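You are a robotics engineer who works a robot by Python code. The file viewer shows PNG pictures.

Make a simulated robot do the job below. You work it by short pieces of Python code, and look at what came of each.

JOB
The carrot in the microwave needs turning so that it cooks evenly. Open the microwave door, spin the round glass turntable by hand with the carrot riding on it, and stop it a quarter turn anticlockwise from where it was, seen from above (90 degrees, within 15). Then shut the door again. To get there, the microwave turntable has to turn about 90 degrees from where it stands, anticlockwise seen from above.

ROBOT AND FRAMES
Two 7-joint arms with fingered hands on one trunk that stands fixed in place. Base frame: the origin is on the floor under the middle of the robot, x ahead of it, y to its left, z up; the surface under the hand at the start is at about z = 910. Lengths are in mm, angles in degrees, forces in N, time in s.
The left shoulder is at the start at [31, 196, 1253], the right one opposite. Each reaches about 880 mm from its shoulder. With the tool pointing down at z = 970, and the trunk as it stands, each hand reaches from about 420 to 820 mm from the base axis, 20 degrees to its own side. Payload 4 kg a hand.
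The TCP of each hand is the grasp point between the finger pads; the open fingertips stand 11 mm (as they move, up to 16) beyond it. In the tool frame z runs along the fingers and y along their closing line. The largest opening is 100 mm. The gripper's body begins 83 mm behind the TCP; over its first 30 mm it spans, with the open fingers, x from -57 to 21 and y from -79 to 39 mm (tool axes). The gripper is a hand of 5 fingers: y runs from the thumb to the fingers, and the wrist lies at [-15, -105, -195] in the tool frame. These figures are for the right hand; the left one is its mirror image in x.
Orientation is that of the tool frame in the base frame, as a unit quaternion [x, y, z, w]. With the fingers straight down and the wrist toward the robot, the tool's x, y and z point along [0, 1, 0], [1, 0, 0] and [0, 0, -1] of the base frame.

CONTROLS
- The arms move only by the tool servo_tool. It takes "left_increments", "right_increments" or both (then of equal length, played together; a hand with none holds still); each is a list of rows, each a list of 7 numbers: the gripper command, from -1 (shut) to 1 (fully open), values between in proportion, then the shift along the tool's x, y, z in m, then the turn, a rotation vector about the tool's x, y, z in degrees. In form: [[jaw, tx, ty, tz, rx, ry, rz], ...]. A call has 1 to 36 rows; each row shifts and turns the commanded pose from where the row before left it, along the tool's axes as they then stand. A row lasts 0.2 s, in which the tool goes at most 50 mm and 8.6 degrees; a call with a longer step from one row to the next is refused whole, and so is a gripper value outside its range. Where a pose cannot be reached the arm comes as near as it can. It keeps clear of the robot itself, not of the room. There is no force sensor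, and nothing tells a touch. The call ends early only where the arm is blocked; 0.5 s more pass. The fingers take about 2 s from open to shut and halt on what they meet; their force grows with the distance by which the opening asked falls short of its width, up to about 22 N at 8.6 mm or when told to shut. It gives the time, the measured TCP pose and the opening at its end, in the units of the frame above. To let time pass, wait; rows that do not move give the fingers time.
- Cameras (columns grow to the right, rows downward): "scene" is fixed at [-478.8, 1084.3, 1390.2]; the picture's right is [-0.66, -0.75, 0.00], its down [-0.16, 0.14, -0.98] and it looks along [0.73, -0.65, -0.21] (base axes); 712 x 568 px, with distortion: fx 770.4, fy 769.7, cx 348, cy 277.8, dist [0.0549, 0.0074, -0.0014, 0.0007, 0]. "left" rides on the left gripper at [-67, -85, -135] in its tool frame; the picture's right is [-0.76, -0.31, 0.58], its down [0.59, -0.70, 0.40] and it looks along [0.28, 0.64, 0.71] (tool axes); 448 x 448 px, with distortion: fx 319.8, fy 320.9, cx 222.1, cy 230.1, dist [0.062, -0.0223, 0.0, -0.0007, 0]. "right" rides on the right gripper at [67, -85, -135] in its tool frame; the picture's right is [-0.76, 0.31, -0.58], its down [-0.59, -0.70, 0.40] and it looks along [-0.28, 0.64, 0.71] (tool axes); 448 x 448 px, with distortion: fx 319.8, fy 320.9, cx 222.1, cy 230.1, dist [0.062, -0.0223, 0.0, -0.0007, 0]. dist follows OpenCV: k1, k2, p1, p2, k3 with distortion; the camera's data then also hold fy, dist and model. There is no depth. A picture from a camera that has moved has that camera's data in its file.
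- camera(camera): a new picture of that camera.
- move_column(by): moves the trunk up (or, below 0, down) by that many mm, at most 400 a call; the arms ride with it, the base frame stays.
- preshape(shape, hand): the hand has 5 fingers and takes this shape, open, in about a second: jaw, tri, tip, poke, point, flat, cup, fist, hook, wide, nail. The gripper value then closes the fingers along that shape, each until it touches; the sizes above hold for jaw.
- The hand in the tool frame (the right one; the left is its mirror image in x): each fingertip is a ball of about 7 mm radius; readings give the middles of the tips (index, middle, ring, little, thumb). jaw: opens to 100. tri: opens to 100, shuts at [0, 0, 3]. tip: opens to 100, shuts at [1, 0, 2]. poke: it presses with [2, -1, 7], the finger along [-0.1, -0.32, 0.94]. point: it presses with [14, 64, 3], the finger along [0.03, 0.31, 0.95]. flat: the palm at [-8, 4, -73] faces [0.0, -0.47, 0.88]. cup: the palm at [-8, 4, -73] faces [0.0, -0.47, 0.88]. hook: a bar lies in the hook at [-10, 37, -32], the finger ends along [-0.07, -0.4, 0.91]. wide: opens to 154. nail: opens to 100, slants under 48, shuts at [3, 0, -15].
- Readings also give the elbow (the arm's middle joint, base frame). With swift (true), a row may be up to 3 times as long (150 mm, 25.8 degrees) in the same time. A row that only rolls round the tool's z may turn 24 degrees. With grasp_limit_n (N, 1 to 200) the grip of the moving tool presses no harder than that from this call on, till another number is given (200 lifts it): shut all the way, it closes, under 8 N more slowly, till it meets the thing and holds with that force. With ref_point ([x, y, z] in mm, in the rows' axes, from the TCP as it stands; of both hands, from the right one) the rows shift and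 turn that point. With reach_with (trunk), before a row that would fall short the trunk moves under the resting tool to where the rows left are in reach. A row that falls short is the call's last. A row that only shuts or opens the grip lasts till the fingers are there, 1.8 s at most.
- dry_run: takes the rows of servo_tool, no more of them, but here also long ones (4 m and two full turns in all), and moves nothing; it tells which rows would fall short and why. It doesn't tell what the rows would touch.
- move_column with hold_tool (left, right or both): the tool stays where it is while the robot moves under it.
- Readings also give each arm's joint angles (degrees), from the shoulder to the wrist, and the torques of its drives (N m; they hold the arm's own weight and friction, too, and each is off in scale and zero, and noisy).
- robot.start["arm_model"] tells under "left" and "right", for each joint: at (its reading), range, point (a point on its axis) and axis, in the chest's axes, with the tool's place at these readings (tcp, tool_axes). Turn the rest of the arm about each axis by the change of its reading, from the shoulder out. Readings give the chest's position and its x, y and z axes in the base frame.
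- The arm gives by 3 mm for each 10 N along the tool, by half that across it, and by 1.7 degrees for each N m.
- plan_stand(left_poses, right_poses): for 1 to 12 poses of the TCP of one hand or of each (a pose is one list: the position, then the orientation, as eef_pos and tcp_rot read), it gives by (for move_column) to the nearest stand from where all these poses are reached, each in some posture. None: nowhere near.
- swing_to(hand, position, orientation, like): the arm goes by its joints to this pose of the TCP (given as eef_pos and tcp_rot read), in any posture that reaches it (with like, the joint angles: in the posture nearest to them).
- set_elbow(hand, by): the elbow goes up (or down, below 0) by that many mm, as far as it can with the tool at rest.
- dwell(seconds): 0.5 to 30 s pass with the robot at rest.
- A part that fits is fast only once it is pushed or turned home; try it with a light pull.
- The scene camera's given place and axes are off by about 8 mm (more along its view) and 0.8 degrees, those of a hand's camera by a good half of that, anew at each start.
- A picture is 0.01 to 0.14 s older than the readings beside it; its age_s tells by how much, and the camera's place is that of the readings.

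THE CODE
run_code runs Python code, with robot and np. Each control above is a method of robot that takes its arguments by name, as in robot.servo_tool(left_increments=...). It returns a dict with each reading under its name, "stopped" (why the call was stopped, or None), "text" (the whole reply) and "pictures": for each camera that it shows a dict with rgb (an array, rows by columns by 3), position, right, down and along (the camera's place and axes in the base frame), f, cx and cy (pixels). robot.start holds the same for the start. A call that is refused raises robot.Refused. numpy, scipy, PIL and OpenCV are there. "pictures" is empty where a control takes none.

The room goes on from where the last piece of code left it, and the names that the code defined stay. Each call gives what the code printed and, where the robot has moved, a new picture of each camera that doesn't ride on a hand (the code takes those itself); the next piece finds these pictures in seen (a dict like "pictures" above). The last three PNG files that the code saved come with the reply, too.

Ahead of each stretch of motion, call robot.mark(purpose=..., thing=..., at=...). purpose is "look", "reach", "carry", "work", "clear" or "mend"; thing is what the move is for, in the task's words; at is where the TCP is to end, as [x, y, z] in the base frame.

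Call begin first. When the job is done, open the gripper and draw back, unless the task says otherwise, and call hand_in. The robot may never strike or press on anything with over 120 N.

Request:
begin()

```text
The code runs in /workdir/runs/start0.
time_s: 0.0
left_eef_pos: [345.2, 407.0, 1225.4]
left_tcp_rot: [0.707, 0.707, 0.001, 0.0]
left_width: 99.7
left_shape: jaw
left_fingertips: [[-6.4, 55.3, 0.1], [11.3, 56.7, 4.1], [28.2, 57.5, 0.2], [42.6, 52.8, -21.4], [-0.1, -57.9, 1.9]]
left_joint angles: [4.2, 75.1, 44.7, 127.1, 85.5, -104.4, 26.9]
left_joint torques: [4.94, 14.42, 4.75, -0.92, -0.39, 0.55, -0.08]
left_elbow: [54.1, 534.3, 1185.1]
right_eef_pos: [443.9, 79.9, 1266.8]
right_tcp_rot: [0.707, 0.707, 0.0, 0.0]
right_width: 100.0
right_shape: jaw
right_fingertips: [[6.0, 55.1, -0.5], [-11.8, 58.0, 4.7], [-28.4, 56.0, 0.1], [-43.0, 52.6, -21.4], [-0.2, -57.4, 3.0]]
right_joint angles: [102.6, 9.0, -64.1, 104.0, 67.4, -115.2, 83.8]
right_joint torques: [18.52, -0.36, 9.03, -1.03, -0.8, 0.02, 0.16]
right_elbow: [365.3, -222.0, 1330.0]
trunk travel left (down, up): [-450.0, 297.0]
chest position: [10.4, 0.1, 1253.2]
chest axes: [[0.9993, 0.0, -0.0366], [0.0, 1.0, -0.0002], [0.0366, 0.0002, 0.9993]]
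at 0 s; pictures: scene
```

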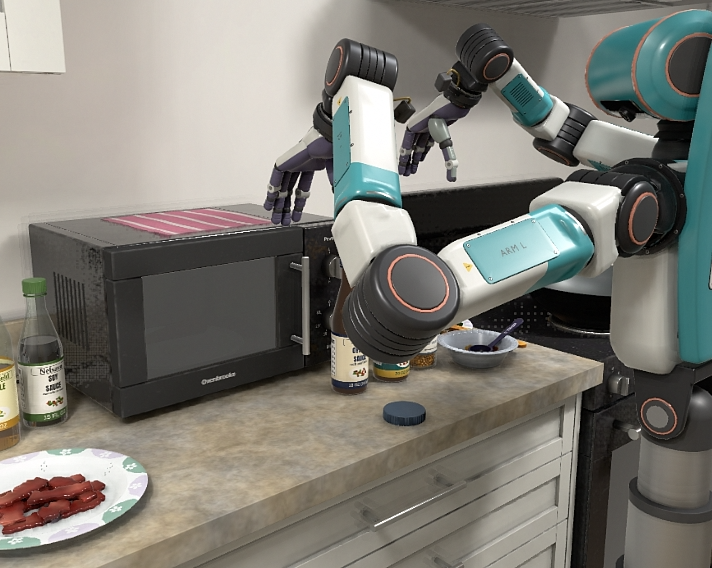

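```python
from PIL import Image
import cv2, json
print(robot.start.keys())
print(json.dumps(robot.start['arm_model'], default=lambda o: np.asarray(o).tolist()))
P={}
for c in ['scene','left','right']:
    r=robot.camera(camera=c)
    p=r['pictures'][c]; P[c]=p
    print(c,{k:v for k,v in p.items() if k!='rgb'})
    im=Image.fromarray(p['rgb'])
    im.resize((im.width*2,im.height*2),Image.LANCZOS).save(f'{c}0.png')
```

```text
dict_keys(['stopped', 'text', 'time_s', 'left_eef_pos', 'left_tcp_rot', 'left_width', 'left_shape', 'left_fingertips', 'left_joint angles', 'left_joint torques', 'left_elbow', 'right_eef_pos', 'right_tcp_rot', 'right_width', 'right_shape', 'right_fingertips', 'right_joint angles', 'right_joint torques', 'right_elbow', 'trunk travel left (down, up)', 'chest position', 'chest axes', 'pictures', 'arm_model'])
{"left": {"at": [4.19, 75.08, 44.75, 127.06, 85.5, -104.36, 26.86], "range": [[-66.0, 170.0], [-23.0, 147.0], [-147.0, 147.0], [2.0, 144.0], [-164.0, 164.0], [-115.0, 115.0], [-172.0, 172.0]], "point": [[19.5, 125.0, 0.3], [19.5, 196.0, 0.3], [21.5, 295.5, -26.1], [46.1, 533.1, -65.5], [110.7, 515.5, 16.4], [221.4, 421.2, 175.3], [256.1, 421.2, 132.7]], "axis": [[0.0, -1.0, -0.0002], [0.9973, 0.0, 0.0734], [-0.0189, -0.9663, 0.2566], [0.7525, -0.1827, -0.6328], [-0.514, 0.4378, -0.7377], [-0.3515, -0.8919, -0.2844], [-0.6306, 0.001, 0.7761]], "slides": [false, false, false, false, false, false, false], "tcp": [333.6, 406.0, -15.6], "tool_axes": [[0.001, 1.0, -0.0005], [0.9993, -0.0009, 0.0365], [0.0365, -0.0005, -0.9993]]}, "right": {"at": [102.61, 8.97, -64.09, 103.96, 67.4, -115.17, 83.82], "range": [[-66.0, 170.0], [-23.0, 147.0], [-147.0, 147.0], [2.0, 144.0], [-164.0, 164.0], [-115.0, 115.0], [-172.0, 172.0]], "point": [[19.6, -125.4, 0.3],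 [19.6, -196.4, 0.2], [118.8, -212.5, 22.5], [351.6, -222.9, 88.3], [360.9, -129.8, 137.7], [319.4, 64.0, 222.0], [354.1, 64.0, 179.4]], "axis": [[0.0, -1.0, -0.0002], [0.2187, 0.0002, -0.9758], [0.9638, -0.156, 0.216], [-0.2632, -0.4317, 0.8628], [-0.1924, 0.8998, 0.3915], [0.7716, -0.1077, 0.6269], [0.6305, 0.0, -0.7762]], "slides": [false, false, false, false, false, false, false], "tcp": [431.6, 79.0, 31.1], "tool_axes": [[0.0001, 1.0, 0.0001], [0.9993, -0.0001, 0.0365], [0.0365, 0.0001, -0.9993]]}}
scene {'position': array([-478.8, 1084.3, 1390.2]), 'right': array([-0.6621, -0.7494,  0.    ]), 'down': array([-0.1591,  0.1405, -0.9772]), 'along': array([ 0.7323, -0.6471, -0.2122]), 'f': 770.4, 'cx': 348.0, 'cy': 277.8, 'fy': 769.7, 'dist': array([ 0.0549,  0.0074, -0.0014,  0.0007,  0.    ]), 'model': 'radial', 'age_s': 0.112}
left {'position': array([ 260.7,  339.7, 1357.8]), 'right': array([-0.3062, -0.7572, -0.577 ]), 'down': array([-0.7026,  0.5888, -0.3997]), 'along': array([ 0.6424,  0.2829, -0.7123]), 'f': 319.8, 'cx': 222.1, 'cy': 230.1, 'fy': 320.9, 'dist': array([ 0.062 , -0.0223,  0.    , -0.0007,  0.    ]), 'model': 'radial', 'age_s': 0.104}
right {'position': array([ 358.7,  147.8, 1400.6]), 'right': array([ 0.3063, -0.7565,  0.5778]), 'down': array([-0.7035, -0.5887, -0.3981]), 'along': array([ 0.6413, -0.2845, -0.7125]), 'f': 319.8, 'cx': 222.1, 'cy': 230.1, 'fy': 320.9, 'dist': array([ 0.062 , -0.0223,  0.    , -0.0007,  0.    ]), 'model': 'radial', 'age_s': 0.113}
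at 0 s; pictures: scene0.png, left0.png, right0.png
```

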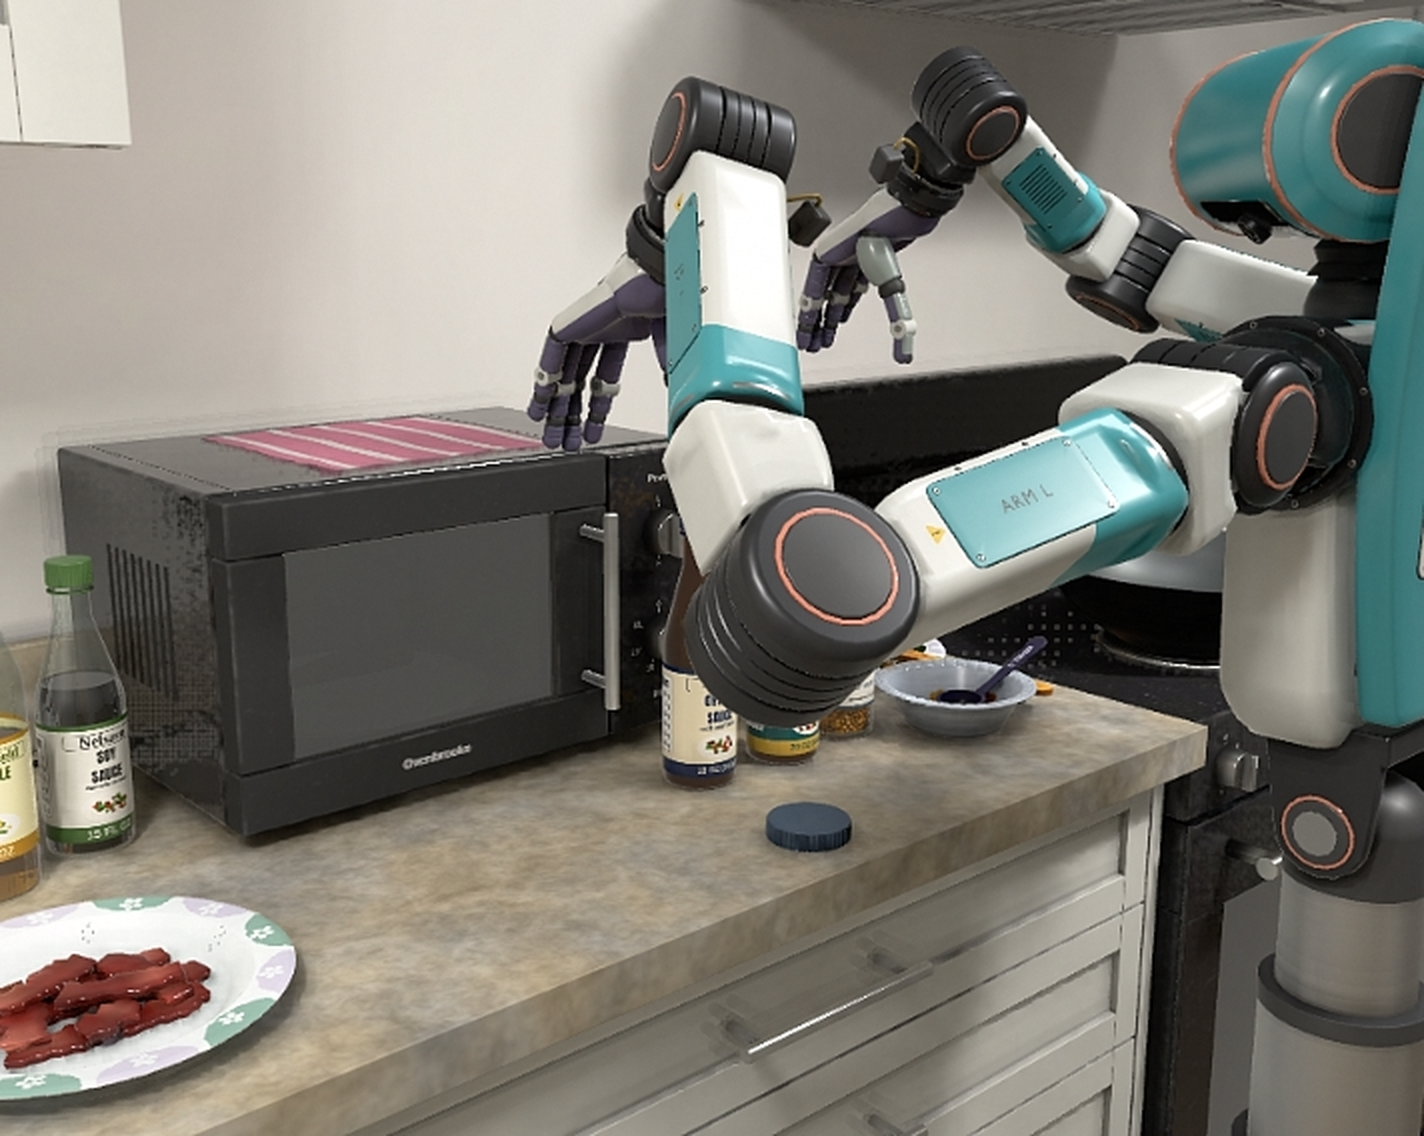

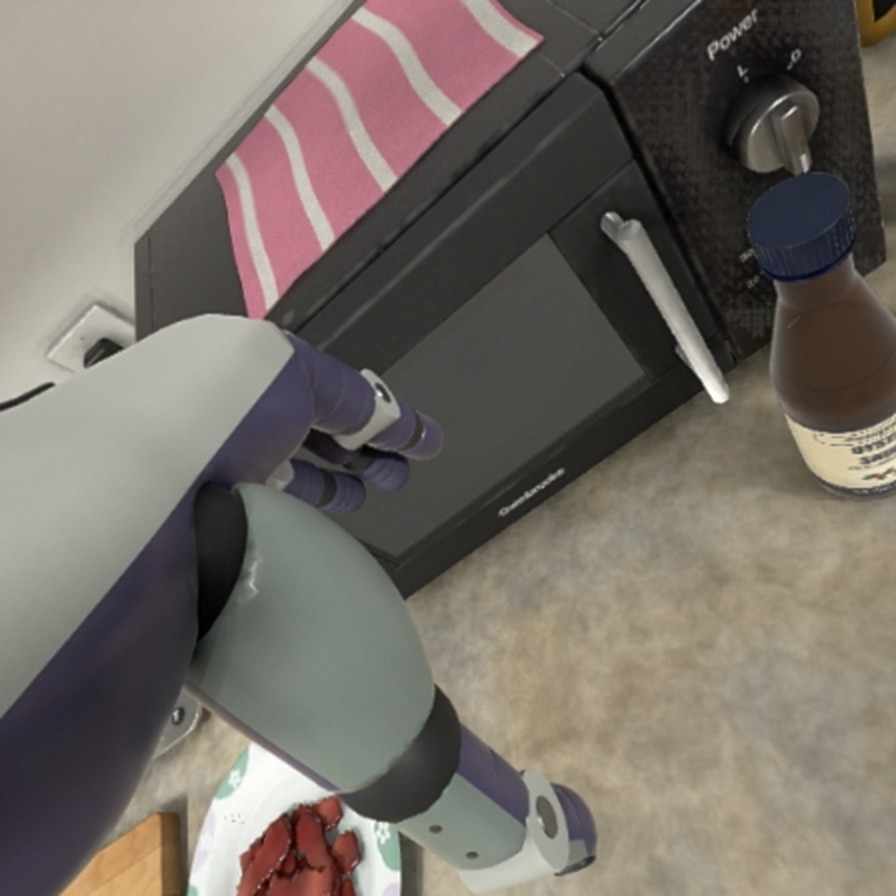

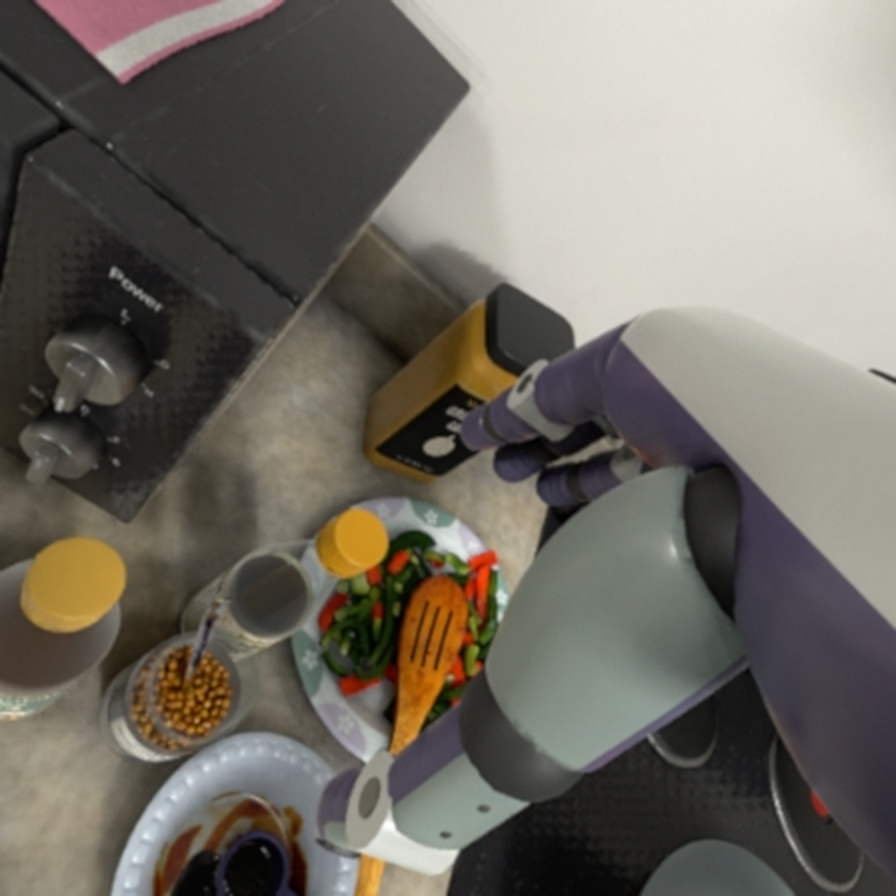

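```python
from scipy.spatial.transform import Rotation as Rot
from PIL import ImageDraw
np.set_printoptions(precision=1,suppress=True,linewidth=160)
def Kof(p): return np.array([[p['f'],0,p['cx']],[0,p.get('fy',p['f']),p['cy']],[0,0,1]])
def Rof(p): return np.stack([p['right'],p['down'],p['along']],1)
def ray(p,u,v):
    n=cv2.undistortPoints(np.array([[[u,v]]],float),Kof(p),np.array(p['dist'],float))[0,0]
    d=Rof(p)@np.array([n[0],n[1],1.]); return np.array(p['position'],float),d/np.linalg.norm(d)
def onplane(p,u,v,ax,val):
    o,d=ray(p,u,v); return o+d*(val-o[ax])/d[ax]
def proj(p,X):
    X=np.atleast_2d(np.array(X,float)); c=(X-p['position'])@Rof(p)
    uv,_=cv2.projectPoints(c,np.zeros(3),np.zeros(3),Kof(p),np.array(p['dist'],float)); return uv[:,0]
def tri(obs):
    A=np.zeros((3,3));b=np.zeros(3);rs=[ray(*o) for o in obs]
    for o,d in rs:
        M=np.eye(3)-np.outer(d,d);A+=M;b+=M@o
    X=np.linalg.solve(A,b)
    return X,np.array([np.linalg.norm(np.cross(X-o,d)) for o,d in rs])
def zoom(p,box,name,s=6,gam=0.7,grid=10,pts=None):
    a=p['rgb'].astype(float)/255
    a=(a**gam*255).astype(np.uint8)
    im=Image.fromarray(a).crop(box); im=im.resize((im.width*s,im.height*s),Image.BICUBIC)
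    d=ImageDraw.Draw(im)
    for x in range((box[0]//grid+1)*grid,box[2],grid):
        X=(x-box[0]+.5)*s; d.line([X,0,X,8],fill=(255,255,0)); d.text((X-8,10),str(x),fill=(255,255,0))
        for y in range((box[1]//grid+1)*grid,box[3],grid):
            Y=(y-box[1]+.5)*s; d.point([X,Y],fill=(0,255,255)); d.point([X+1,Y],fill=(0,255,255));d.point([X,Y+1],fill=(0,255,255));d.point([X+1,Y+1],fill=(0,255,255))
    for y in range((box[1]//grid+1)*grid,box[3],grid):
        Y=(y-box[1]+.5)*s; d.line([0,Y,8,Y],fill=(255,255,0)); d.text((10,Y-5),str(y),fill=(255,255,0))
    if pts is not None:
        for u,v in pts:
            X=(u-box[0]+.5)*s;Y=(v-box[1]+.5)*s; d.ellipse([X-2,Y-2,X+2,Y+2],fill=(255,0,0))
    im.save(name)
zoom(P['scene'],(230,200,440,430),'a.png',s=6)
zoom(P['scene'],(10,190,220,440),'b.png',s=5)
zoom(P['left'],(240,0,448,260),'c.png',s=5)
```

```text
at 0 s; pictures: a.png, b.png, c.png
```

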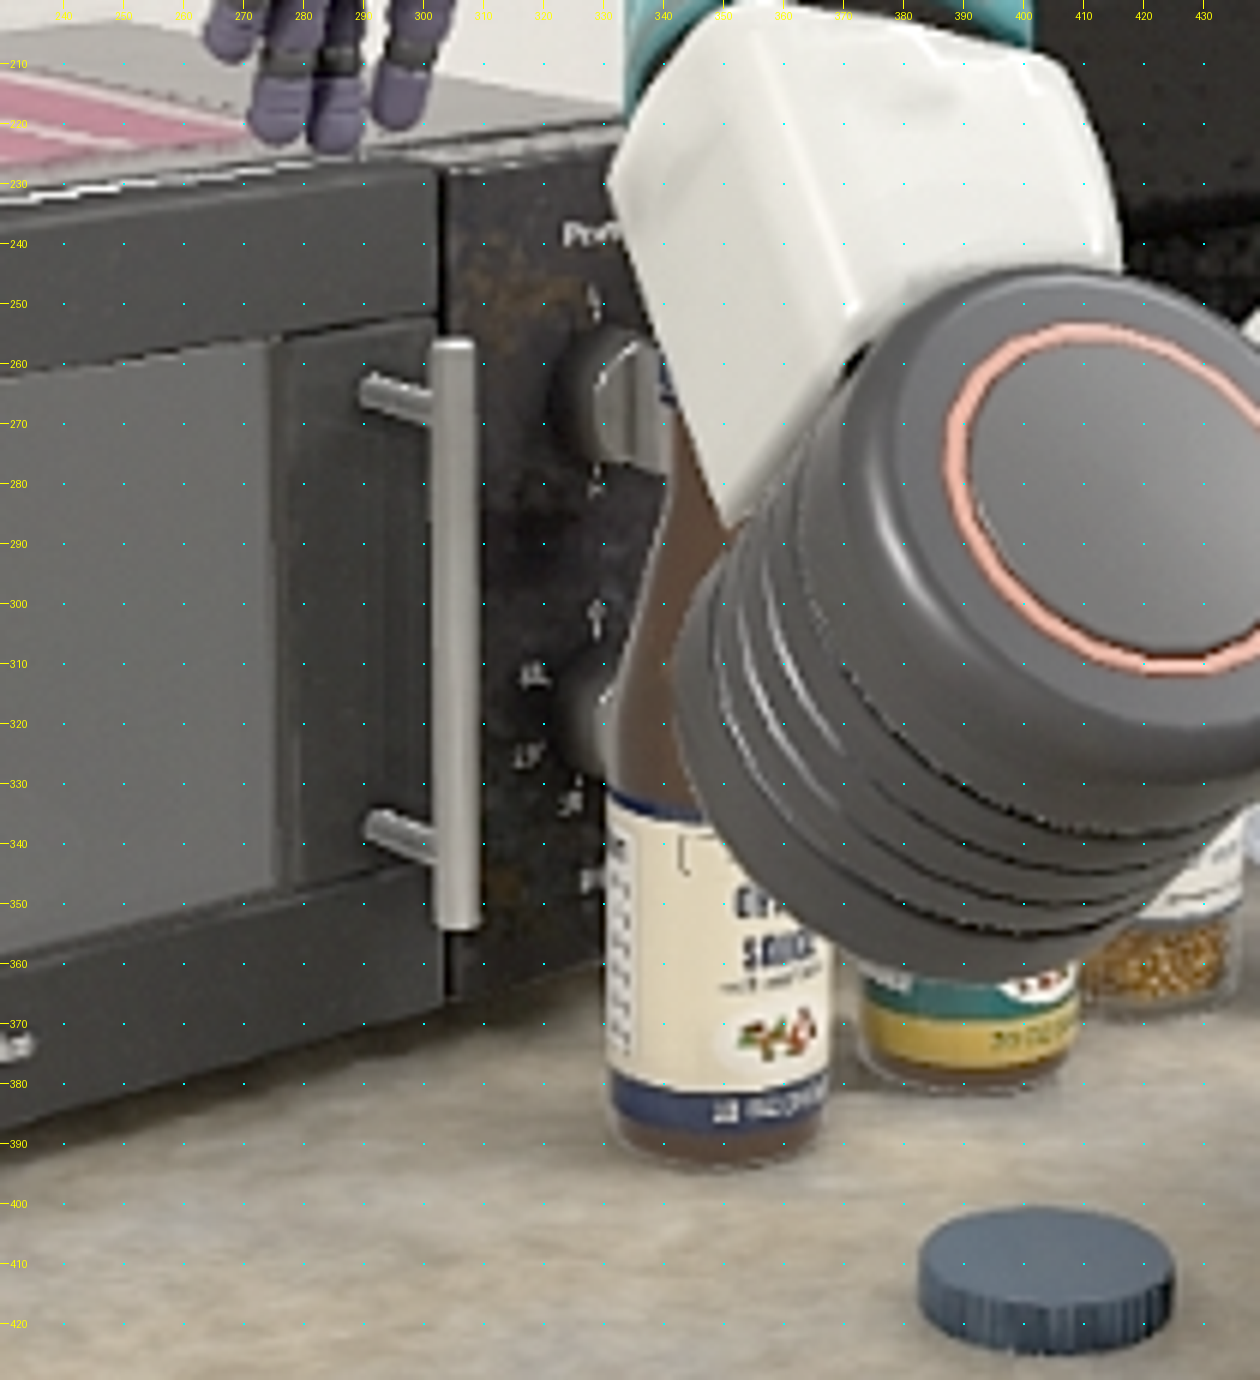

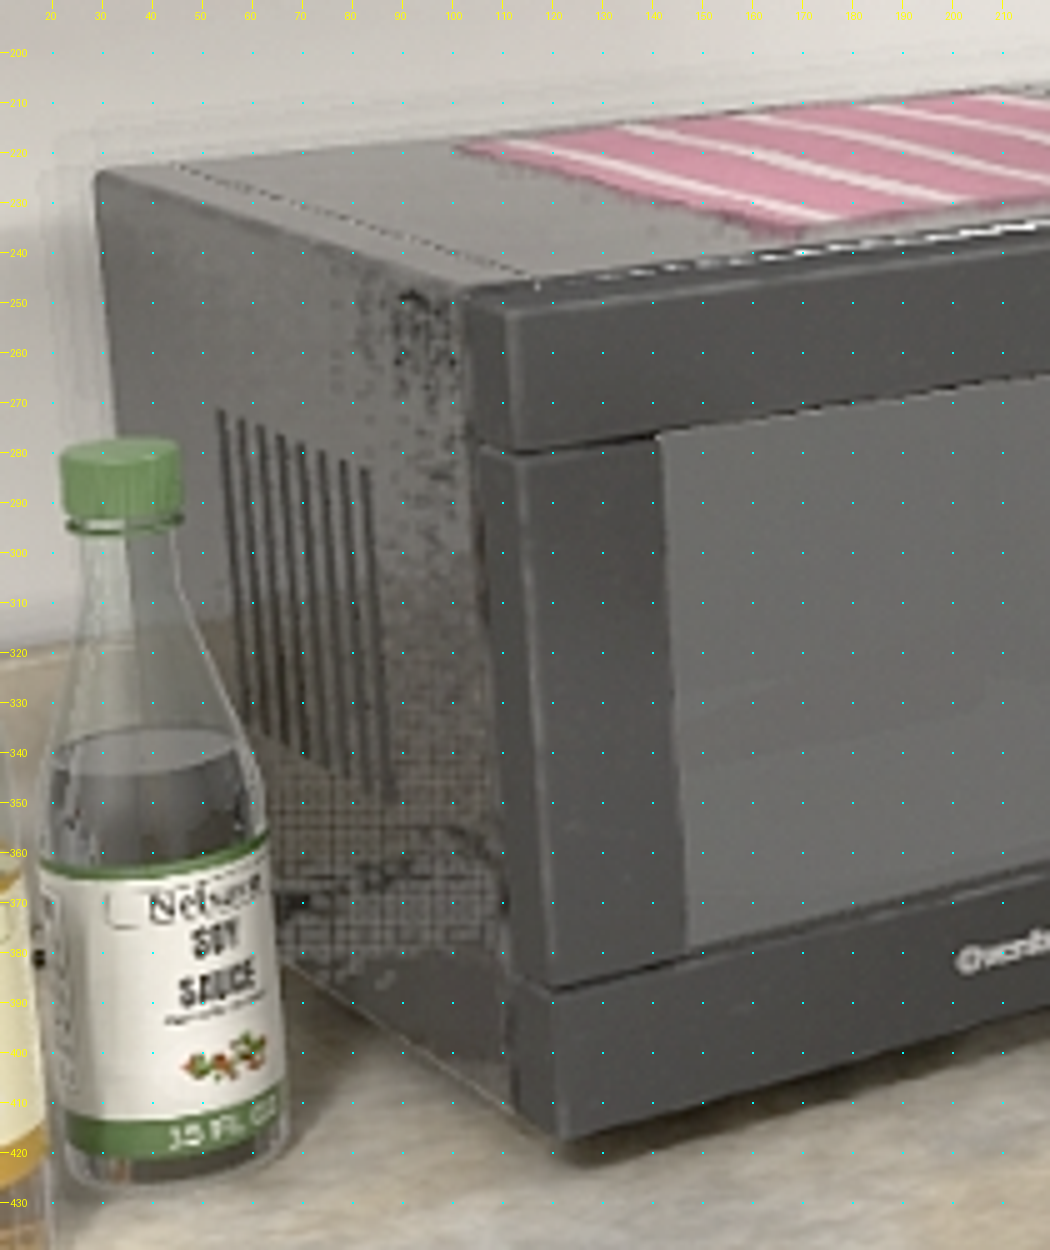

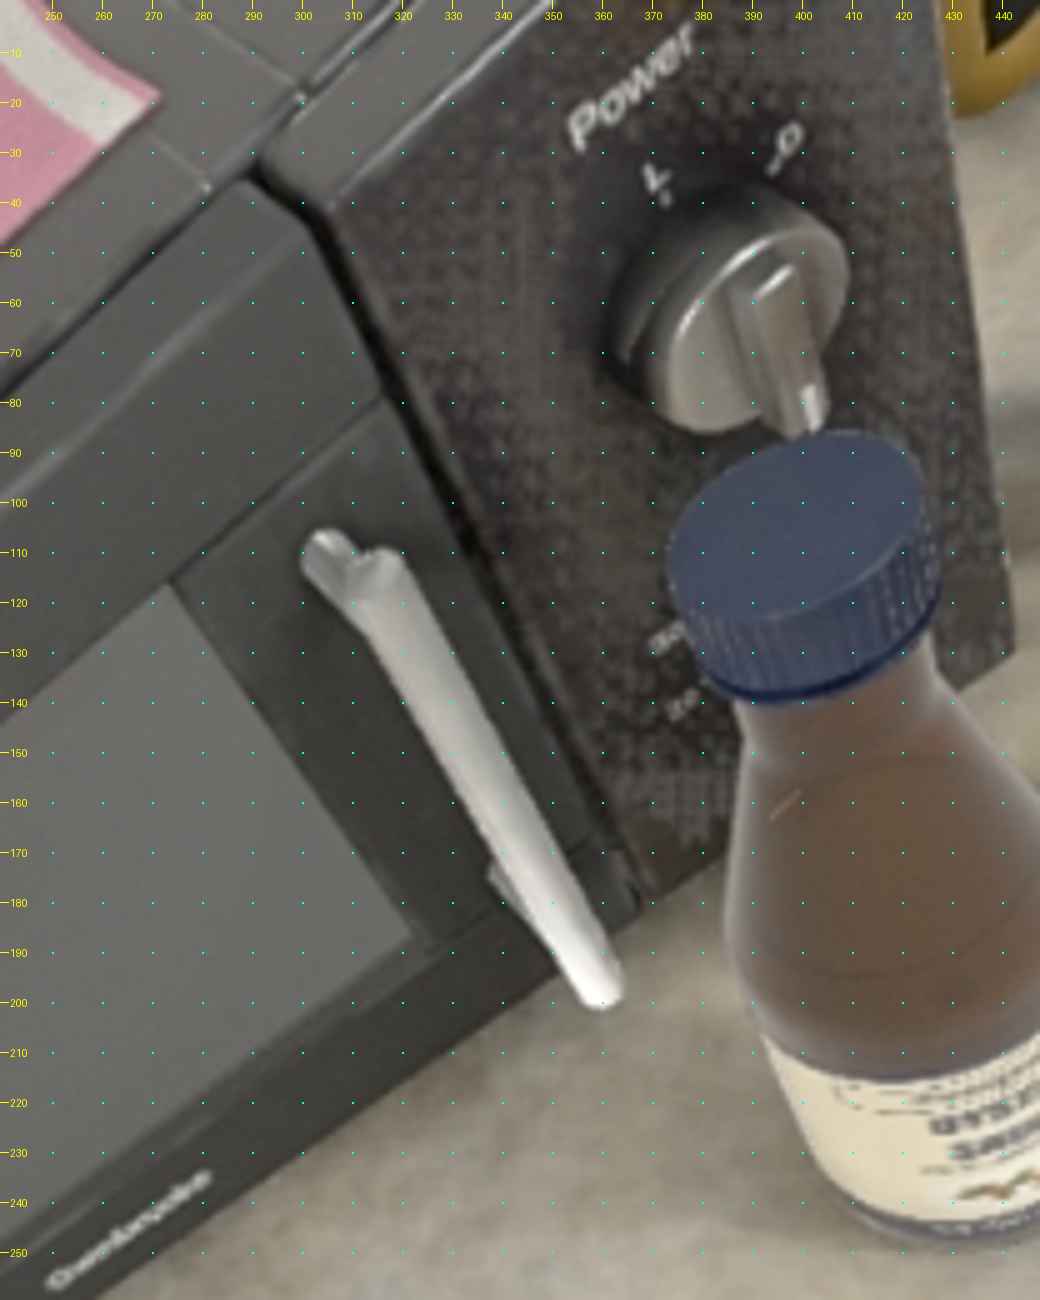

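```python
S,L,Rr=P['scene'],P['left'],P['right']
pts={
'handle top':[(S,305,256.7),(L,315,114)],
'handle bot':[(S,305.7,353.5),(L,359.5,197.5)],
'post top base':[(S,291,264),(L,304,110)],
'door TR':[(S,302,228),(L,301,45)],
'door BR':[(S,303.5,366),(L,367,182)],
'win TR':[(S,274,256.5),(L,273,116.5)],
'win BR':[(S,275.5,347),(L,322,187)],
'logo':[(S,218.5,378.5),(L,266,246)],
'Power P':[(S,324,238.5),(L,355,26),(Rr,57,137)],
'towel FR':[(S,274,222),(L,271.5,18.5),(Rr,62,40)],
'towel BL':[(S,101,219),(L,108,87)],
'body back top left':[(S,28.5,224.5),(L,68,121)],
'panel BR':[(L,442,130),(Rr,64,261)],
'panel TL':[(L,305,41),(Rr,14,79),(S,304,228)],
}
for k,v in pts.items(): print(k,*tri(v))
for nm,(u,v) in {'oyster base front':(349,394),'yellow base':(391,382),'lid':(404,425),'counter corner':(603,363),'edge':(100,568),'edge2':(350,463),'soy':(44,426),'plate right':(149,480)}.items(): print(nm,onplane(S,u,v,2,910))
print(tri([(L,398,104),(S,352,256)]))
zoom(P['left'],(60,130,260,330),'a.png',s=6)
zoom(P['right'],(0,0,200,400),'b.png',s=3)
```

```text
handle top [ 500.7  303.1 1149. ] [9.4 9.4]
handle bot [504.1 303.7 983.7] [6.5 6.5]
post top base [ 537.1  304.  1130.6] [10.2 10.2]
door TR [ 537.2  279.9 1188.9] [10.4 10.4]
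door BR [541.8 279.  946.3] [6.7 6.7]
win TR [ 547.3  331.3 1144. ] [11.4 11.4]
win BR [551.2 331.1 988.5] [8.1 8.1]
logo [547.4 448.5 959.1] [8.9 8.9]
Power P [ 545.6  225.3 1160.7] [12.4  9.4  5.7]
towel FR [ 621.5  273.1 1183. ] [17.1 11.5  5.6]
towel BL [ 841.7  501.2 1186.8] [12.8 12.8]
body back top left [ 885.3  612.6 1182.9] [12.1 12.1]
panel BR [554.5 159.7 920.2] [2.4 2.4]
panel TL [ 549.7  266.7 1181.9] [ 9.5  5.5 13.1]
oyster base front [465.8 247.3 910. ]
yellow base [460.8 150.3 910. ]
lid [308.6 272.  910. ]
counter corner [ 267.8 -234.   910. ]
edge [257.2 787.6 910. ]
edge2 [265.4 423.  910. ]
soy [678.  690.3 910. ]
plate right [405.4 654.9 910. ]
(array([ 436.7,  261.2, 1157.8]), array([4.3, 4.3]))
at 0 s; pictures: a.png, b.png
```

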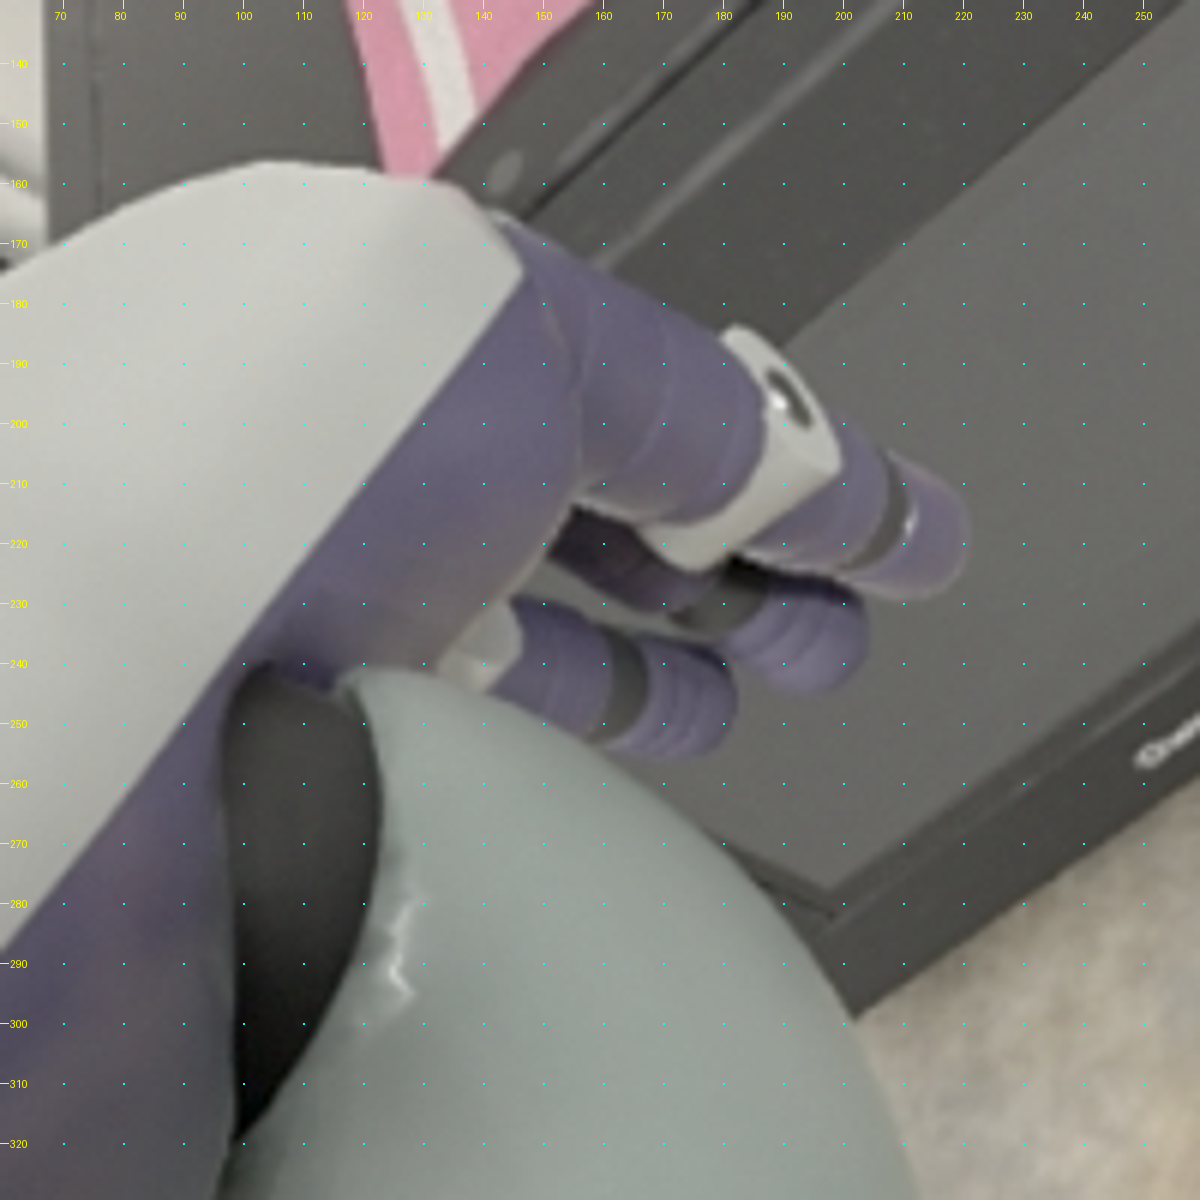

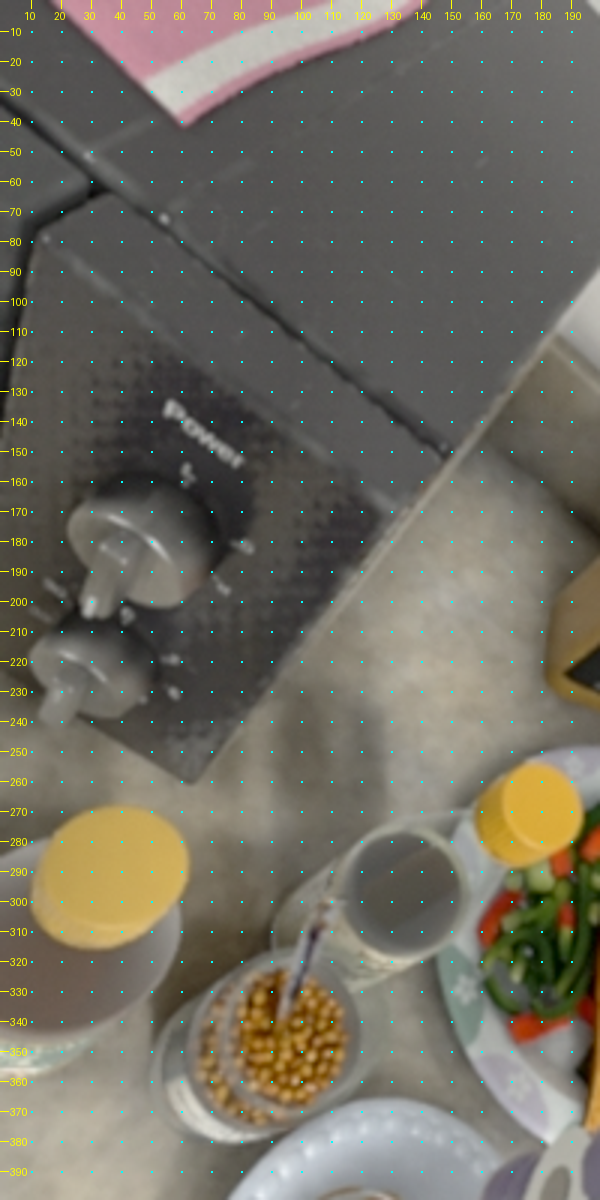

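```python
st=robot.start
def pose(r,h): return np.array(r[h+'_eef_pos'],float),Rot.from_quat(r[h+'_tcp_rot']).as_matrix()
def tips(r,h):
    p,R=pose(r,h); return p+np.array(r[h+'_fingertips'])@R.T
tl,tr=tips(st,'left'),tips(st,'right')
print(proj(S,tl),proj(S,tr),proj(L,tl),proj(Rr,tr),sep='\n')
zoom(S,(250,150,320,235),'a.png',s=12,pts=proj(S,tl),grid=5)
zoom(S,(385,130,470,195),'b.png',s=12,pts=proj(S,tr),grid=5)
zoom(Rr,(140,170,330,448),'c.png',s=4,pts=proj(Rr,tr))
```

```text
[[300.  226.4]
 [289.7 230.2]
 [279.9 228.6]
 [273.4 214.7]
 [348.3 237.6]]
[[404.  180.2]
 [409.7 182.4]
 [416.9 179.3]
 [424.  167.2]
 [454.  186.3]]
[[202.2 215.1]
 [185.5 232.5]
 [162.8 244.3]
 [122.6 250.6]
 [267.7 415. ]]
[[242.3 215.5]
 [258.3 232.1]
 [280.3 246.2]
 [320.4 251.2]
 [176.1 412.1]]
at 0 s; pictures: a.png, b.png, c.png
```

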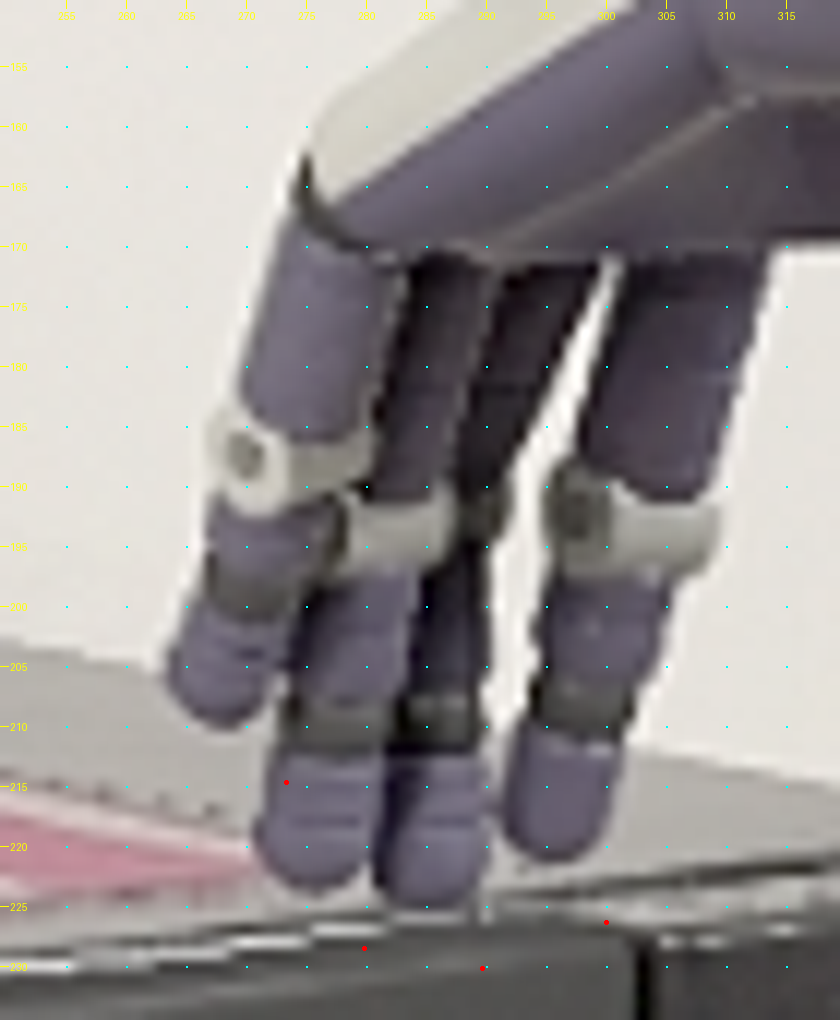

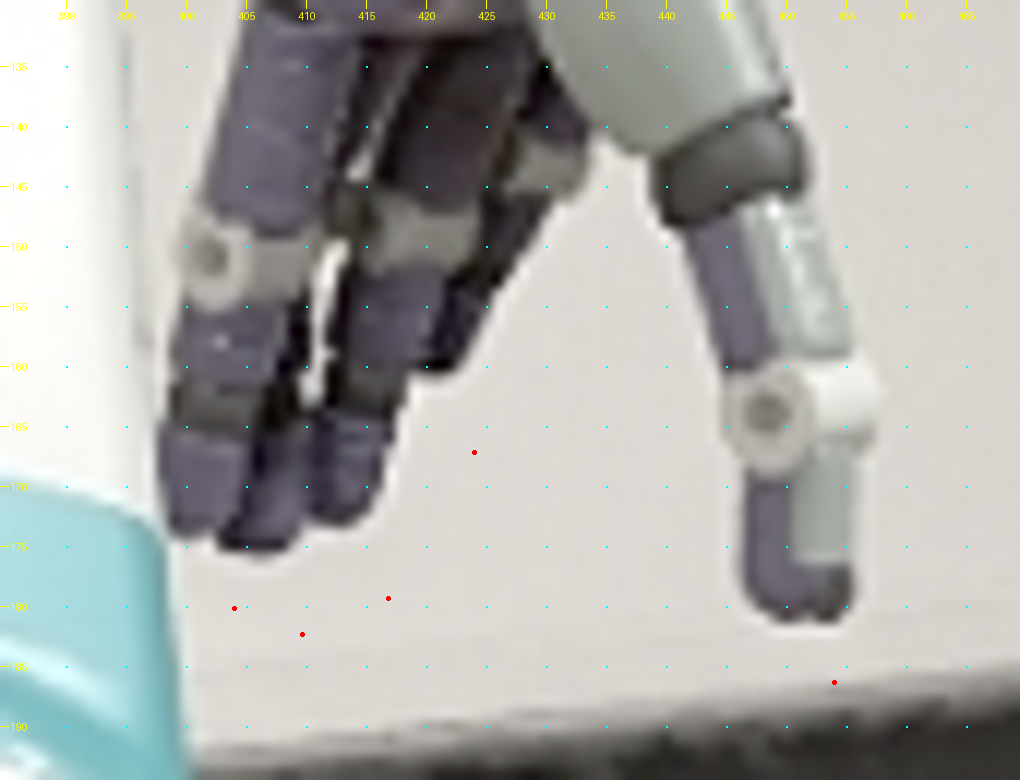

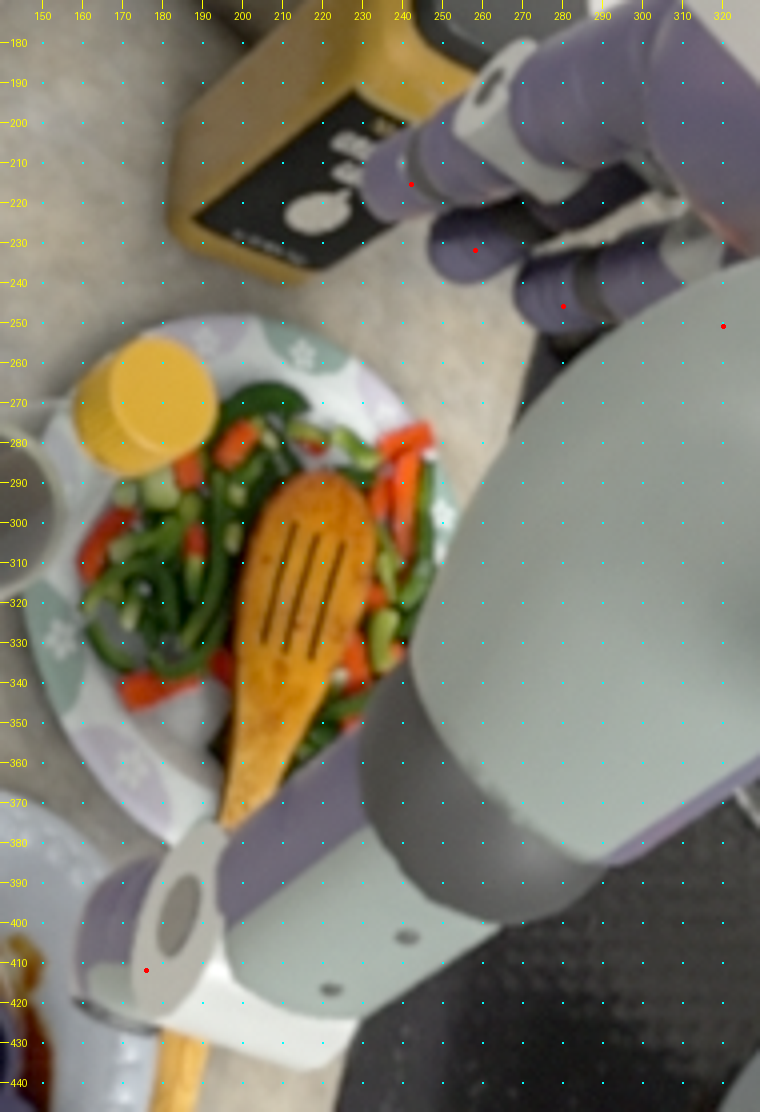

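```python
from scipy.optimize import least_squares
def corr(p,c):
    q=dict(p); R=Rof(p); R2=R@Rot.from_rotvec(np.radians(c[3:])).as_matrix()
    q['position']=np.array(p['position'])+R@c[:3]; q['right'],q['down'],q['along']=R2.T; return q
cams={'S':S,'L':L,'R':Rr}
known=[('S',tl[0],(295.7,216.7)),('S',tl[1],(285.3,220.5)),('S',tl[2],(275.7,218.8)),('S',tl[3],(268,205.5)),
('S',tr[0],(401.3,170.3)),('S',tr[1],(406,171.8)),('S',tr[2],(412.5,169.5)),('S',tr[3],(420.5,157)),('S',tr[4],(450.5,177)),
('L',tl[0],(210,218)),('L',tl[1],(193.5,234.5)),('L',tl[2],(172,246)),('L',tl[4],(281,414)),
('R',tr[0],(240,214.5)),('R',tr[1],(256.5,230.5)),('R',tr[2],(278,242.5)),('R',tr[4],(175,407))]
# microwave model: origin (x0,y0) = door front, right edge; yaw; local coords (a depth into, b to the left)
names=['x0','y0','yaw','zb','zt','dw','ha','hb','hz0','hz1','pb','wb0','wb1','wz0','wz1','depth','th']
init=dict(x0=545,y0=275,yaw=0,zb=925,zt=1180,dw=345,ha=-38,hb=25,hz0=975,hz1=1140,pb=-115,wb0=50,wb1=300,wz0=980,wz1=1135,depth=340,th=20)
def W(m,a,b,z):
    c,s=np.cos(np.radians(m['yaw'])),np.sin(np.radians(m['yaw']))
    return np.array([m['x0']+c*a-s*b,m['y0']+s*a+c*b,z])
def modelobs(m):
    return [(W(m,m['ha'],m['hb'],m['hz1']),[('S',305,256.7),('L',315,114)]),
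    (W(m,m['ha'],m['hb'],m['hz0']),[('S',305.7,353.5),('L',359.5,197.5)]),
    (W(m,0,0,m['zt']),[('S',302,228),('L',301,45)]),
    (W(m,0,0,m['zb']),[('S',303.5,366.5),('L',367,182)]),
    (W(m,0,m['dw'],m['zt']),[('S',111,251.5)]),
    (W(m,0,m['dw'],m['zb']),[('S',122,418)]),
    (W(m,m['th'],m['dw'],m['zt']),[('S',102.5,248.5)]),
    (W(m,m['th'],m['dw'],m['zb']),[('S',112.5,411.5)]),
    (W(m,m['th'],0,m['zt']),[('L',289,35)]),
    (W(m,0,m['pb'],m['zb']),[('L',442,130),('R',64,261)]),
    (W(m,0,m['pb'],m['zt']),[('R',132,171)]),
    (W(m,0,-3,m['zt']),[('R',12,77),('L',305,41)]),
    (W(m,m['depth'],m['pb'],m['zt']),[('R',235,44)]),
    (W(m,m['depth'],m['dw'],m['zt']),[('S',28.5,224),('L',68,121)]),
    (W(m,3,m['wb0'],m['wz1']),[('S',275.5,256),('L',274,115.5)]),
    (W(m,3,m['wb0'],m['wz0']),[('S',278,347.5),('L',325,190)]),
    (W(m,3,m['wb1'],m['wz0']),[('S',147,381),('L',198,282)]),
    (W(m,3,m['wb1'],m['wz1']),[('S',141,276.5)]),
    ]
free=[[('S',218.5,378.5),('L',266,246)],[('S',324,238.5),('L',355,26),('R',57,137)],[('S',274,222),('L',271.5,18.5),('R',61,41)],[('S',101,219),('L',108,87)]]
f0=np.concatenate([tri([(cams[c],u,v) for c,u,v in o])[0] for o in free])
def unpack(x): return {k:x[6*i:6*i+6] for i,k in enumerate('SLR')},dict(zip(names,x[18:18+len(names)])),x[18+len(names):].reshape(-1,3)
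def res(x):
    C,m,F=unpack(x); cc={k:corr(cams[k],C[k]) for k in cams}; r=[]
    r+=list(C['S']/[6,6,10,.6,.6,.6])+list(C['L']/[3,3,4,.4,.4,.4])+list(C['R']/[3,3,4,.4,.4,.4])
    for c,X,uv in known: r+=list((proj(cc[c],X)[0]-uv)/(0.8 if c=='S' else 2.5))
    for X,o in modelobs(m)+list(zip(F,free)):
        for c,u,v in o: r+=list((proj(cc[c],X)[0]-[u,v])/1.0)
    return np.array(r)
sol=least_squares(res,np.r_[np.zeros(18),[init[k] for k in names],f0],loss='soft_l1')
C,M,F=unpack(sol.x)
np.set_printoptions(precision=2)
print(C);print({k:round(v,1) for k,v in M.items()});print(F);print(res(sol.x).round(1))
sd=np.sqrt(np.diag(np.linalg.inv(sol.jac.T@sol.jac)));print(dict(zip(names,sd[18:].round(1))))
Sc,Lc,Rc=corr(S,C['S']),corr(L,C['L']),corr(Rr,C['R'])
print('handle',W(M,M['ha'],M['hb'],M['hz1']),'door left',W(M,0,M['dw'],0))
for nm,(u,v) in {'oyster base front':(349,394),'yellow base':(391,382),'lid':(404,425),'counter corner':(603,363),'edge':(100,568),'edge2':(350,463),'soy':(44,426),'plate right':(149,480)}.items(): print(nm,onplane(Sc,u,v,2,910))
```

```text
{'S': array([ 0.52, -0.93,  5.62, -0.74,  0.3 , -0.19]), 'L': array([-6.9 , -1.14, -3.69,  0.16,  0.51, -0.17]), 'R': array([ 0.36, -0.29, -3.76, -0.25,  0.22,  0.07])}
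{'x0': np.float64(552.0), 'y0': np.float64(269.3), 'yaw': np.float64(-0.4), 'zb': np.float64(925.9), 'zt': np.float64(1176.1), 'dw': np.float64(343.0), 'ha': np.float64(-39.5), 'hb': np.float64(25.7), 'hz0': np.float64(965.9), 'hz1': np.float64(1134.9), 'pb': np.float64(-111.9), 'wb0': np.float64(54.2), 'wb1': np.float64(299.3), 'wz0': np.float64(970.8), 'wz1': np.float64(1133.0), 'depth': np.float64(324.1), 'th': np.float64(27.8)}
[[ 551.35  445.65  946.14]
 [ 550.22  222.02 1152.46]
 [ 617.74  269.62 1179.76]
 [ 837.69  498.09 1179.59]]
[ 0.1 -0.2  0.6 -1.2  0.5 -0.3 -2.3 -0.4 -0.9  0.4  1.3 -0.4  0.1 -0.1 -0.9 -0.6  0.6  0.2 -0.2 -0.2 -0.1 -0.2 -0.5 -0.2  0.9 -1.  -1.1  0.   0.2  0.9  1.1
  0.1  0.1  0.4  0.2 -0.3  0.2 -0.   0.   0.2 -0.4  0.2 -0.5 -0.1  0.   0.1 -0.2  0.2 -0.2  0.9  0.2 -0.4 -0.3  0.1 -0.3  0.1 -0.2 -0.2  1.  -0.   0.  -0.2
  0.8 -0.9 -0.2 -0.3  0.6  0.5  0.2  0.9 -0.2 -1.2  0.2  1.1  1.1 -0.2 -0.3 -0.8  0.2  0.8  0.3  1.9 -0.2 -0.7 -0.8  0.1 -0.5  0.6  0.5  0.  -0.5  0.4 -0.6
  0.7  0.2  0.2 -0.3 -0.7 -0.7  0.5 -0.4 -0.9 -0.5 -0.   0.8 -1.5 -0.4  0.7 -0.  -0.   0.   0.  -0.1 -0.1  0.5  0.2  0.1 -0.4  4.8 -0.8 -0.6  1.2  0.5  0.
  0.   0.1 -0.  -0. ]
{'x0': np.float64(1.5), 'y0': np.float64(1.1), 'yaw': np.float64(0.2), 'zb': np.float64(2.3), 'zt': np.float64(1.2), 'dw': np.float64(1.9), 'ha': np.float64(1.9), 'hb': np.float64(1.0), 'hz0': np.float64(2.6), 'hz1': np.float64(1.7), 'pb': np.float64(1.0), 'wb0': np.float64(1.0), 'wb1': np.float64(1.9), 'wz0': np.float64(2.1), 'wz1': np.float64(1.5), 'depth': np.float64(4.0), 'th': np.float64(1.9)}
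handle [ 512.63  295.23 1134.87] door left [554.44 612.27   0.  ]
oyster base front [428.75 269.64 910.  ]
yellow base [422.65 176.73 910.  ]
lid [280.1  290.78 910.  ]
counter corner [ 235.23 -194.64  910.  ]
edge [237.26 789.55 910.  ]
edge2 [240.72 435.88 910.  ]
soy [634.96 697.2  910.  ]
plate right [377.07 661.45 910.  ]
at 0 s; pictures: none, as the robot has not moved
```

```python
np.set_printoptions(precision=1)
# bottle: fit centre from silhouettes
def sil(p,u,v,cx,cy):
    o,d=ray(p,u,v); n=np.array([-d[1],d[0]]);n/=np.linalg.norm(n)
    t=(np.array([cx,cy])-o[:2])@d[:2]/(d[:2]@d[:2]); return (np.array([cx,cy])-o[:2])@n,o[2]+t*d[2]
def rb(x):
    return [abs(sil(p,u,v,x[0],x[1])[0])-x[2] for p,u,v in [(Sc,330.5,375),(Sc,368.3,375),(Sc,330.5,340),(Lc,393,208),(Lc,402,231)]]
s=least_squares(rb,[451,250,30]);print('bottle',s.x,s.fun)
B=s.x
for u,v in [(331,325),(334,308),(338,293),(341,278),(341,270),(339,265),(339,257)]: print(np.array(sil(Sc,u,v,*B[:2])))
for z in (1130,1140,1150): print(z,onplane(Lc,398,104.5,2,z))
p,R=pose(st,'right')
for nm,o in {'idx joint':[(Sc,402,151),(Rc,262,191)],'thumb IP':[(Sc,448.5,163.7),(Rc,184,398)],'thumb MCP':[(Sc,445,143.5),(Rc,262,368)]}.items():
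    X,e=tri(o);print(nm,R.T@(X-p),e)
for nm,(u,v) in {'plate r':(149,478),'plate b':(75,448),'plate f':(60,545),'p4':(130,457),'p5':(120,520),'p6':(0,460)}.items(): print(nm,onplane(Sc,u,v,2,930))
def Rh(psi,pitch=0,roll=0):
    R0=np.array([[0,0,1],[0,1,0],[-1,0,0]],float) # cols: x=-Z,y=+Y,z=+X
    return Rot.from_euler('ZYX',[psi,pitch,roll],degrees=True).as_matrix()@R0
def rows_from(p0,R0,poses):
    rows=[]
    for p,R,j in poses:
        rows.append([float(j),*(R0.T@(np.array(p)-p0)/1000),*np.degrees(Rot.from_matrix(R0.T@R).as_rotvec())]); p0,R0=np.array(p,float),R
    return [[float(a) for a in r] for r in rows]
p,R=pose(st,'left')
r=robot.dry_run(left_increments=rows_from(p,R,[([470,350,1100],Rh(-55,15),-0.2),([518,287,1085],Rh(-55,15),-0.2)]))
print(r)
zoom(S,(90,235,150,430),'a.png',s=7,gam=0.5)
```

```text
bottle [449.2 250.5  32.2] [ 0.  -0.  -0.  -0.5  0.5]
[ -31.3 1022.1]
[ -26.3 1051.6]
[ -19.6 1077.4]
[ -14.7 1103. ]
[ -14.7 1116.6]
[ -18.1 1125. ]
[ -18.1 1138.5]
1130 [ 462.3  245.8 1130. ]
1140 [ 453.7  249.9 1140. ]
1150 [ 445.2  254.1 1150. ]
idx joint [ 15.4  43.  -35.7] [0.1 0.1]
thumb IP [  8.5 -58.9 -19.4] [0.3 0.3]
thumb MCP [  3.5 -47.1 -52.2] [1.1 1.1]
plate r [346.3 676.5 930. ]
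plate b [489.5 709.7 930. ]
plate f [274.6 815.  930. ]
p4 [415.4 667.5 930. ]
p5 [278.6 746.8 930. ]
p6 [519.7 795.1 930. ]
{'stopped': None, 'text': 'every row is in reach\nleft fingertips at the last pose, as now bent (base frame): [[563.0, 316.0, 1090.0], [564.0, 318.0, 1073.0], [560.0, 325.0, 1057.0], [542.0, 342.0, 1048.0], [471.0, 250.0, 1084.0]]', 'every row is in reach': '', 'left fingertips at the last pose, as now bent (base frame)': [[563.0, 316.0, 1090.0], [564.0, 318.0, 1073.0], [560.0, 325.0, 1057.0], [542.0, 342.0, 1048.0], [471.0, 250.0, 1084.0]], 'pictures': {}}
at 0 s; pictures: scene, a.png
```

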